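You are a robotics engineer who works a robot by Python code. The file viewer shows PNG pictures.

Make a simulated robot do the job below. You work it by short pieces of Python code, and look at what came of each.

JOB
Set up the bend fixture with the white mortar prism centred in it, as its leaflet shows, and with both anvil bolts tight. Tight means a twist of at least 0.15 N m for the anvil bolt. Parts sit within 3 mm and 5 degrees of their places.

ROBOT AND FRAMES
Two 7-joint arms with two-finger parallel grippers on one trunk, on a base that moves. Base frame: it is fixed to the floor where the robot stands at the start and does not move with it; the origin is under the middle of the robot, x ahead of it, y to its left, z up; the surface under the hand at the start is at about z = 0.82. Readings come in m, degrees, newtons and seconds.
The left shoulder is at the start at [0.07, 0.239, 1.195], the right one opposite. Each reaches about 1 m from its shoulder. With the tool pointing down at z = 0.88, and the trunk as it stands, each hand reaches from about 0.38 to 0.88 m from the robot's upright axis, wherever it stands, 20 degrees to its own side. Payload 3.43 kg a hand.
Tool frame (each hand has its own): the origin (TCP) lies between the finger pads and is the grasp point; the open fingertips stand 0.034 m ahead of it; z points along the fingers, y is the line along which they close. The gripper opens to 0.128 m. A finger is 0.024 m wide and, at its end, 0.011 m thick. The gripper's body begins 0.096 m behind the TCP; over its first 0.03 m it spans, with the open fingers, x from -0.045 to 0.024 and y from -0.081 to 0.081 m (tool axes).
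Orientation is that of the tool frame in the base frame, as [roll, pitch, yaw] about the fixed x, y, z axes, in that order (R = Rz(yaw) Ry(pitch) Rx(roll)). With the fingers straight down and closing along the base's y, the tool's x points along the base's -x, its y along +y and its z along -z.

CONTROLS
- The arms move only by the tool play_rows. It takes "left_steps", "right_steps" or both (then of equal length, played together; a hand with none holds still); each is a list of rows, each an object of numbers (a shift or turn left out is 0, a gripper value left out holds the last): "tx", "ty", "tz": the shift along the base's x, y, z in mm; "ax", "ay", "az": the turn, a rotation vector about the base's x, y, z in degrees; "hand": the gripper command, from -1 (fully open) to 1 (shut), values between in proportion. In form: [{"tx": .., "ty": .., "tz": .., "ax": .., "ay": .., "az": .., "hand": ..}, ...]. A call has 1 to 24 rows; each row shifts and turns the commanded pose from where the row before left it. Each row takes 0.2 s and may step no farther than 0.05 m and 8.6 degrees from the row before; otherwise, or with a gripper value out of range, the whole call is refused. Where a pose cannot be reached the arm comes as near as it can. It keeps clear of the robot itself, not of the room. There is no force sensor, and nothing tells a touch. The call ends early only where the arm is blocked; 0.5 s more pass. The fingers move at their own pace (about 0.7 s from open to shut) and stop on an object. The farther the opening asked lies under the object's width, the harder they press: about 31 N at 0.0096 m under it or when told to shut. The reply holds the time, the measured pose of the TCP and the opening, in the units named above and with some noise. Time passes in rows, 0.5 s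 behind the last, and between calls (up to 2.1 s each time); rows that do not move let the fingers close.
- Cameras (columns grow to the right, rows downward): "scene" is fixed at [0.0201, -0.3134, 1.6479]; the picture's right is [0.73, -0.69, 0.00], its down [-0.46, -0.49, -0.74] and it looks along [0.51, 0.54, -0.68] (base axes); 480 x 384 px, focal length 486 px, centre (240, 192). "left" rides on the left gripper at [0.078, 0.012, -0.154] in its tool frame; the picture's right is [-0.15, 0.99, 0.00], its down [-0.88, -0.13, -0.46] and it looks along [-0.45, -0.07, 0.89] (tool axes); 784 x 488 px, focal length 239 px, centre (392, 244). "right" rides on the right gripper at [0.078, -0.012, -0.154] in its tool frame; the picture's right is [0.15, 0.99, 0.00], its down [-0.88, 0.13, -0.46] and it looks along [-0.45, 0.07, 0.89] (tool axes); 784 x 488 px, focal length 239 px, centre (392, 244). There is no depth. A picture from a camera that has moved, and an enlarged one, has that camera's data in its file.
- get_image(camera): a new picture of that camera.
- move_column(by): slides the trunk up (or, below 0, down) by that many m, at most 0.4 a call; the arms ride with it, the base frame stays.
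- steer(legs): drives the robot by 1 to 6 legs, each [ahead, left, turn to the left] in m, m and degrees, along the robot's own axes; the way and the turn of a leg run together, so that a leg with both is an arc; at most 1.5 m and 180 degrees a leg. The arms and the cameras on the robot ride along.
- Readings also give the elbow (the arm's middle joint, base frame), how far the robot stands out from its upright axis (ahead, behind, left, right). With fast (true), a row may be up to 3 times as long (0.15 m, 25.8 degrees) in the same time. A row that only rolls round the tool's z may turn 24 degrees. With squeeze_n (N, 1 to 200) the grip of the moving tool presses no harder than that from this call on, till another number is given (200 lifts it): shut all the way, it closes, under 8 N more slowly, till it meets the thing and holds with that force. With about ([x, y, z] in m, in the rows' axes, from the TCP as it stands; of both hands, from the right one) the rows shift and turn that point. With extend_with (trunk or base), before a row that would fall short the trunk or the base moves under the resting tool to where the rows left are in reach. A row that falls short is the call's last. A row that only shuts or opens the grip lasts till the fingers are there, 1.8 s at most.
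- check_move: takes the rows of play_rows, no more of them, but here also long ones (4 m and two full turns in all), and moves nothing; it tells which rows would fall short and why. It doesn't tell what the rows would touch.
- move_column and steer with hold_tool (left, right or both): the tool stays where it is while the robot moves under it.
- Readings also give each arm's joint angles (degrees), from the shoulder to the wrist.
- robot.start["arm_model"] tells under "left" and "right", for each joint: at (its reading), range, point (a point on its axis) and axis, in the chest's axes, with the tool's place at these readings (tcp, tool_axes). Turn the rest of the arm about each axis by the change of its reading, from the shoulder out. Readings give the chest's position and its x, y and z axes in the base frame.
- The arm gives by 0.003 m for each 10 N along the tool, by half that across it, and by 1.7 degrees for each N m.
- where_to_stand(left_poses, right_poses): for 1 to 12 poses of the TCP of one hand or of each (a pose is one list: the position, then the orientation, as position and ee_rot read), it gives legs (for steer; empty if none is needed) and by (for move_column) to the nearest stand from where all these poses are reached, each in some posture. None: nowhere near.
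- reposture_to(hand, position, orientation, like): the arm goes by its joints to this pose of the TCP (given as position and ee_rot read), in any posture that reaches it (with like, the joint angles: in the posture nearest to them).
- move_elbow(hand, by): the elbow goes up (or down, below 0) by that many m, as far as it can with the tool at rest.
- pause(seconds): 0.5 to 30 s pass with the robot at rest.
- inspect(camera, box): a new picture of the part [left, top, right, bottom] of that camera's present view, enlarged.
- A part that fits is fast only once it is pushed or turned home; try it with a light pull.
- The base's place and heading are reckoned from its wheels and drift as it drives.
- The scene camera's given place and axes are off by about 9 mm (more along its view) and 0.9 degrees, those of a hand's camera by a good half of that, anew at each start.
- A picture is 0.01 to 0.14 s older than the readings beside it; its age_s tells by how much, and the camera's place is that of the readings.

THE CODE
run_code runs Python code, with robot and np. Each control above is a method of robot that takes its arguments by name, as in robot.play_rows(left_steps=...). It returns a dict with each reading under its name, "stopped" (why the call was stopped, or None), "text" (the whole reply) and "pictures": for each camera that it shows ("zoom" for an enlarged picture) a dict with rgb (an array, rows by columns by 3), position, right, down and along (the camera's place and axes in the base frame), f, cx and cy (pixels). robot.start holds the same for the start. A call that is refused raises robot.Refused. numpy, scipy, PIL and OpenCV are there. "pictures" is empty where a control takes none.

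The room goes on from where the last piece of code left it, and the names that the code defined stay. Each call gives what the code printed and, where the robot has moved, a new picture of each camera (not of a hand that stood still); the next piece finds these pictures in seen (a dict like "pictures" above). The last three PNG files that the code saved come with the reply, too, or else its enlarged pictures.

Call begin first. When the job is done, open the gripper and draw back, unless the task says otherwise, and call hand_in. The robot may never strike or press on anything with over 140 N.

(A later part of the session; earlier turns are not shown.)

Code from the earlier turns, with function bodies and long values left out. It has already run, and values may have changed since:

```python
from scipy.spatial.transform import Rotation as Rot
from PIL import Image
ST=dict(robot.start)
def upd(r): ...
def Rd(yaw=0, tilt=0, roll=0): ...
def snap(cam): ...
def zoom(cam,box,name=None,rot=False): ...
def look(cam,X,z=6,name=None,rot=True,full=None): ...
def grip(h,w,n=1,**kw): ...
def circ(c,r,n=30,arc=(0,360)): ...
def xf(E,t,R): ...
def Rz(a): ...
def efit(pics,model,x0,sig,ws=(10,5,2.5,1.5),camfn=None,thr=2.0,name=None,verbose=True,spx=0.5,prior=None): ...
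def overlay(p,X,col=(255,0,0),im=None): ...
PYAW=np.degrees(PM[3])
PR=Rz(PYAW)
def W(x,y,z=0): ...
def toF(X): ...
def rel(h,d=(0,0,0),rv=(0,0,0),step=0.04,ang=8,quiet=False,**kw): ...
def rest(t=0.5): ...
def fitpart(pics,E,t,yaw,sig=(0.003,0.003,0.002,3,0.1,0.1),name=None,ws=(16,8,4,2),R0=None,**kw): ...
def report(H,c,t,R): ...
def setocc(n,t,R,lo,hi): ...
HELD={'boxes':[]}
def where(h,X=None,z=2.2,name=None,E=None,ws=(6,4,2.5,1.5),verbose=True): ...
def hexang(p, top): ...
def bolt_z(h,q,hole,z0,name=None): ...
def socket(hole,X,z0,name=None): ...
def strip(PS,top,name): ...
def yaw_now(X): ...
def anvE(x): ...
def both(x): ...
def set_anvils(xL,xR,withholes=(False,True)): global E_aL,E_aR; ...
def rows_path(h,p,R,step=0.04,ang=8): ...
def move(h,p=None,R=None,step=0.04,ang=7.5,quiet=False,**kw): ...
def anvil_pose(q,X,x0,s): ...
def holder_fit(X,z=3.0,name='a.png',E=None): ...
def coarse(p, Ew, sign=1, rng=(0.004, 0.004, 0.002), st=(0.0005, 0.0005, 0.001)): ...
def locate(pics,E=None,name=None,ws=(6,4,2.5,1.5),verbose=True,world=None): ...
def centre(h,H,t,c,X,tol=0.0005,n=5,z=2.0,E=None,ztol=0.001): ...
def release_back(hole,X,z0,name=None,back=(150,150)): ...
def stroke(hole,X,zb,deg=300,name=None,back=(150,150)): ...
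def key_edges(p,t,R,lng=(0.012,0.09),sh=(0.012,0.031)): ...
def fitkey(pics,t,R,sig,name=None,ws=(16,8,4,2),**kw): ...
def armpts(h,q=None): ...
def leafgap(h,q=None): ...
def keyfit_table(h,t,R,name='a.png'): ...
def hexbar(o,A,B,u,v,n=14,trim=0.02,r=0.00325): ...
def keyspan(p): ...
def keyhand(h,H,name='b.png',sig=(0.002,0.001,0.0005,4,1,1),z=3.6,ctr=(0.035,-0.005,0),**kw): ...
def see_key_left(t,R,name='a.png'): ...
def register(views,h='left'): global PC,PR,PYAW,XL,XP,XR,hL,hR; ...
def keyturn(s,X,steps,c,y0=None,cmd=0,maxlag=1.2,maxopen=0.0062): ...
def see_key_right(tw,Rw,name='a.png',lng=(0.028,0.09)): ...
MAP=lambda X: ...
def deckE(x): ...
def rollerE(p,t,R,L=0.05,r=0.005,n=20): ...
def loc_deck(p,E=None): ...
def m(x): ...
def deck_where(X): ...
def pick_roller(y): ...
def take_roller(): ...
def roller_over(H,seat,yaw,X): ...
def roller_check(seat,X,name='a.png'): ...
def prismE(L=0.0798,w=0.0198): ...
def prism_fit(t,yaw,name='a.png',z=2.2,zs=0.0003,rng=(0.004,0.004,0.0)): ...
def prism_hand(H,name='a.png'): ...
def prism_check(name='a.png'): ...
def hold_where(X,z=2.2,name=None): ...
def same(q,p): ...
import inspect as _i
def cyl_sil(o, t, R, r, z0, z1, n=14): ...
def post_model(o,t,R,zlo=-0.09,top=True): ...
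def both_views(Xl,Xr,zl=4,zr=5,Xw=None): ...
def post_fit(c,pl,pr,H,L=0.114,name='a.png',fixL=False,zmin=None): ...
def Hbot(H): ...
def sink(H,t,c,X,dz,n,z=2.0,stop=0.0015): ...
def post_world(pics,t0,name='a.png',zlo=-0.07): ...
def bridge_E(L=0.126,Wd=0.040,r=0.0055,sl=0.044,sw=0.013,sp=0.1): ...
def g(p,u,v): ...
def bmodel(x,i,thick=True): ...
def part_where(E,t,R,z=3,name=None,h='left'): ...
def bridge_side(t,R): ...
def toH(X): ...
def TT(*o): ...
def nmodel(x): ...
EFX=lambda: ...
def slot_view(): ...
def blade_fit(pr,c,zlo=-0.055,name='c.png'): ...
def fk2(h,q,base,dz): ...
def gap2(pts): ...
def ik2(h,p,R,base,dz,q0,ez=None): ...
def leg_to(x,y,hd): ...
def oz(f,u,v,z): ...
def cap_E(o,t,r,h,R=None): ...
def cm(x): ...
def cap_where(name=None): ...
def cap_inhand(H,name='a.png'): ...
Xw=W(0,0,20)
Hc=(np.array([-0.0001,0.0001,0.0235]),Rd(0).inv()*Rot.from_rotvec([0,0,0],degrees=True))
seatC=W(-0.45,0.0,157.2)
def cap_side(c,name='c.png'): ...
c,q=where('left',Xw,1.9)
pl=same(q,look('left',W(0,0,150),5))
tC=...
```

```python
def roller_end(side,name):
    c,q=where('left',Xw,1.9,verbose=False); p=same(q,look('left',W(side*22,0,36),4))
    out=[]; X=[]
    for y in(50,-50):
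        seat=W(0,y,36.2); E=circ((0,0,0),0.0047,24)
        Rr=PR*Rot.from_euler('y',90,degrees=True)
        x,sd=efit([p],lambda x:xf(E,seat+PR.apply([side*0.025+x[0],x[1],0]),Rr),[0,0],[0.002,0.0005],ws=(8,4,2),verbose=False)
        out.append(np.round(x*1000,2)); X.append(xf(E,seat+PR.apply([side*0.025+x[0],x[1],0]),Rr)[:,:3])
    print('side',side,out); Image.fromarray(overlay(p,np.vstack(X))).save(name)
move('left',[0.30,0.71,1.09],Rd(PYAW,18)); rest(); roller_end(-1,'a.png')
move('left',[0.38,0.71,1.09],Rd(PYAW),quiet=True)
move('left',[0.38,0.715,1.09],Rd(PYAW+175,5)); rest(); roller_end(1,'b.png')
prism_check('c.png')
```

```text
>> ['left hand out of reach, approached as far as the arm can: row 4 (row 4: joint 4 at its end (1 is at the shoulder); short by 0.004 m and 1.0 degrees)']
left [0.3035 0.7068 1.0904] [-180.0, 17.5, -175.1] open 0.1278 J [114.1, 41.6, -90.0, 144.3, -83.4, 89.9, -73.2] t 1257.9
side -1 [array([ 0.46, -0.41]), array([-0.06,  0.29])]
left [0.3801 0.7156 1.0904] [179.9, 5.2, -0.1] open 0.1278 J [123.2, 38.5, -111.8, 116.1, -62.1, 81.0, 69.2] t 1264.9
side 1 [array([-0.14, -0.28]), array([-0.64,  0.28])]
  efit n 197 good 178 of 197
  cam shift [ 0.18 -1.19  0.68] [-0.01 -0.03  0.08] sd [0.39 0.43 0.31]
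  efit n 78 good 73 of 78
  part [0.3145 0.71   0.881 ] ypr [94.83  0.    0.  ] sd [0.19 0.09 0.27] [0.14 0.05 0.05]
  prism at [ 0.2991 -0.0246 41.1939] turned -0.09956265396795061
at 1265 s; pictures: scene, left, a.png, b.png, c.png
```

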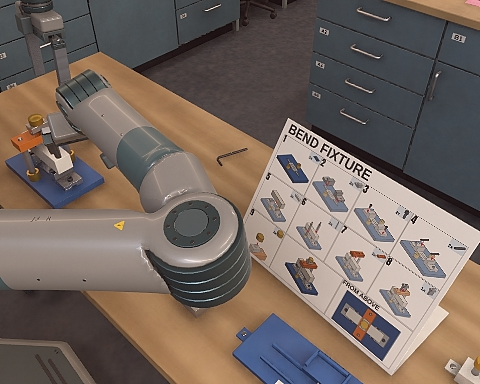

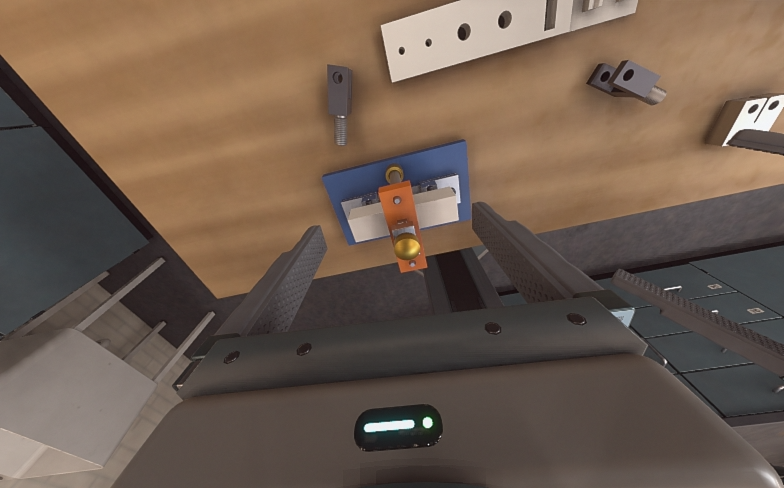

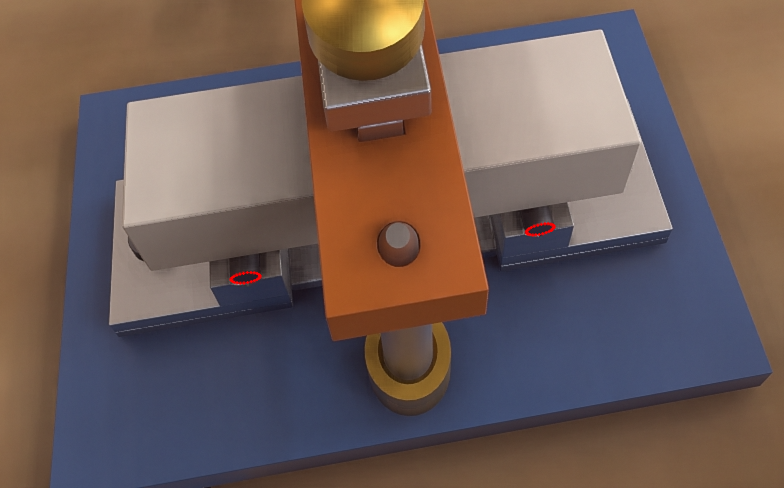

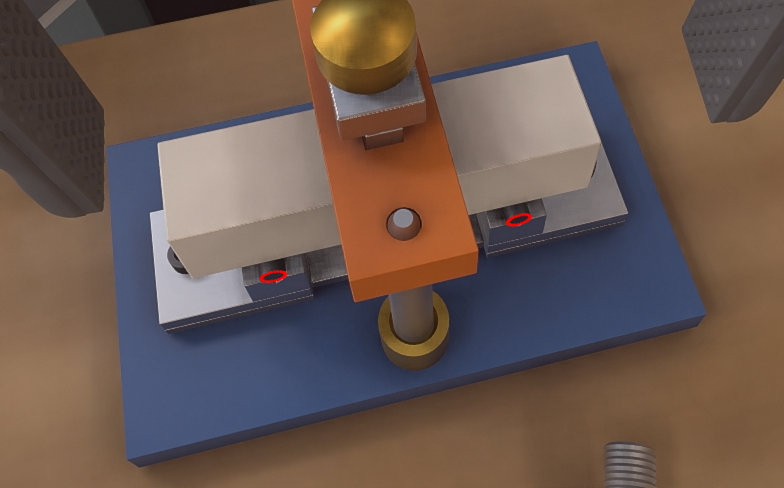

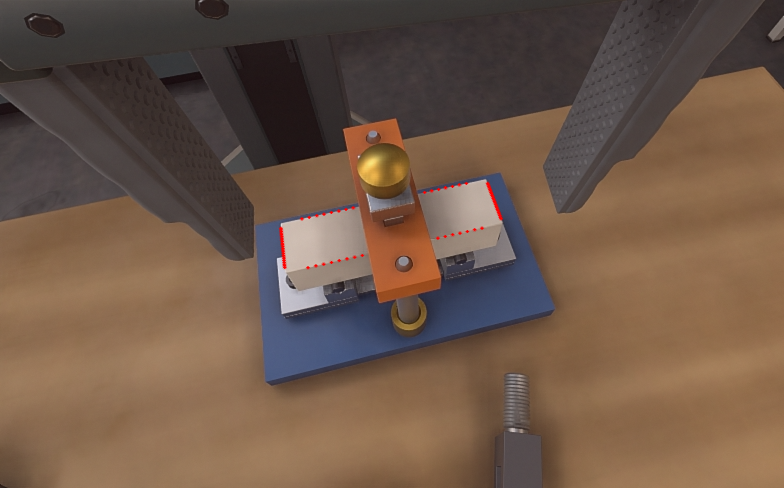

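```python
move('left',[0.42,0.76,1.17],Rd(PYAW),quiet=True)
move('right',[0.35,0.38,1.15],Rd(45,15),quiet=True)
move('right',[0.30,0.20,1.25],Rd(0))
rest(20)
prism_check('c.png')
move('left',[0.36,0.92,1.25],Rd(0))
r=robot.steer(legs=[[-0.12,0.15,0]]); upd(r); print(r['stopped'],ST['robot x, y, heading'],ST['left_opening'],ST['right_opening']); rest(1)
s0=np.asarray(robot.start['pictures']['scene']['rgb']); s1=np.asarray(snap('scene')['rgb'])
Image.fromarray(np.hstack([s0,s1])).resize((1536,614),Image.LANCZOS).save('a.png')
zs=zoom('scene',[0,100,130,215],'b.png')
```

```text
right [0.3016 0.2019 1.2474] [-179.6, 0.1, 180.0] open 0.1281 J [135.9, 61.0, -96.3, 117.9, -53.8, 108.9, -117.9] t 1274.6
  efit n 167 good 152 of 167
  cam shift [-0.08  0.66  0.29] [ 0.01 -0.03 -0.01] sd [0.47 0.51 0.33]
  efit n 77 good 67 of 77
  part [0.3145 0.7098 0.8809] ypr [94.82 -0.    0.  ] sd [0.12 0.1  0.32] [0.13 0.05 0.05]
  prism at [ 0.2863 -0.2346 41.0231] turned -0.11104479508207987
left [0.36   0.9228 1.2499] [-179.9, -0.1, 180.0] open 0.1278 J [135.8, 60.4, -103.2, 105.4, -60.7, 109.5, -133.0] t 1296.2
None [-0.2317, 0.6859, 0.8] 0.1278 0.1281
at 1300 s; pictures: scene, right, left, c.png, a.png, b.png
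```

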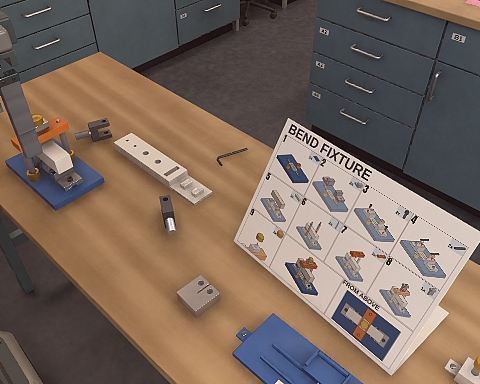

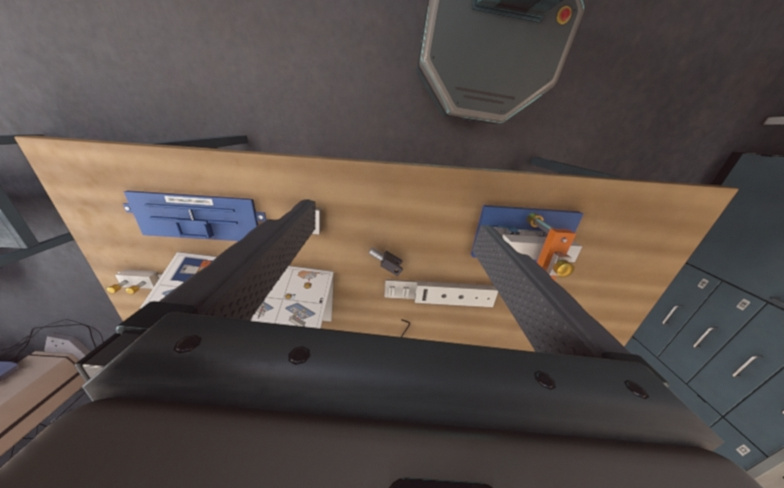

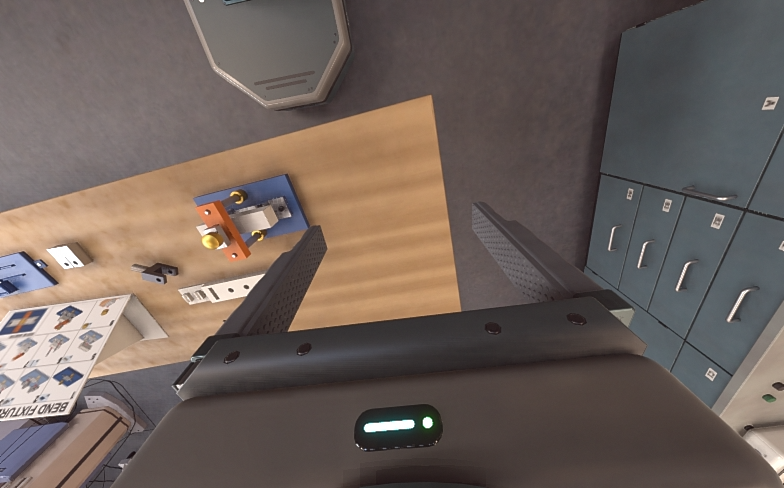

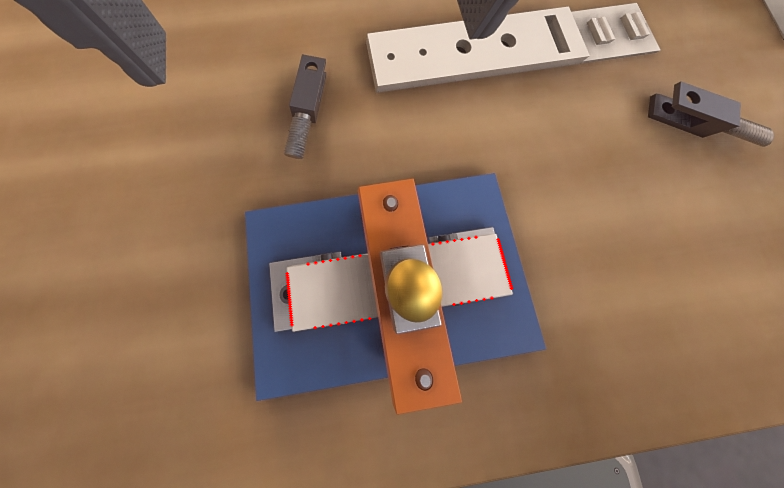

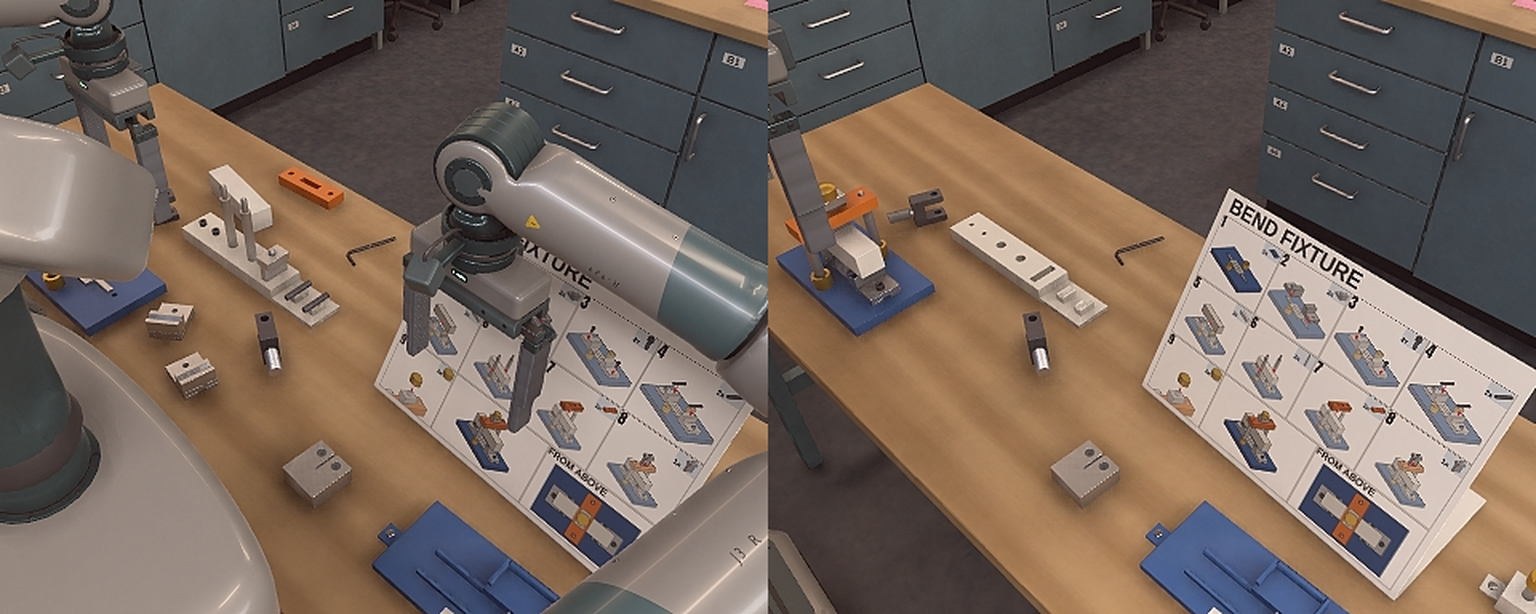

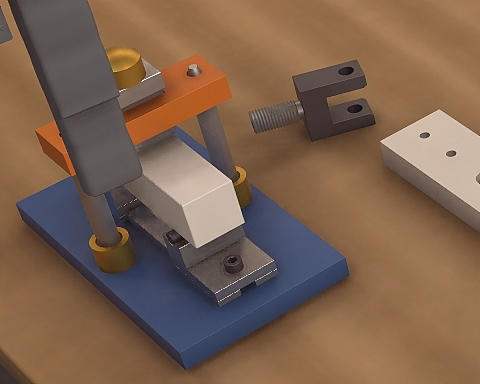

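Request:
hand_in()

```text
Handed in.
```

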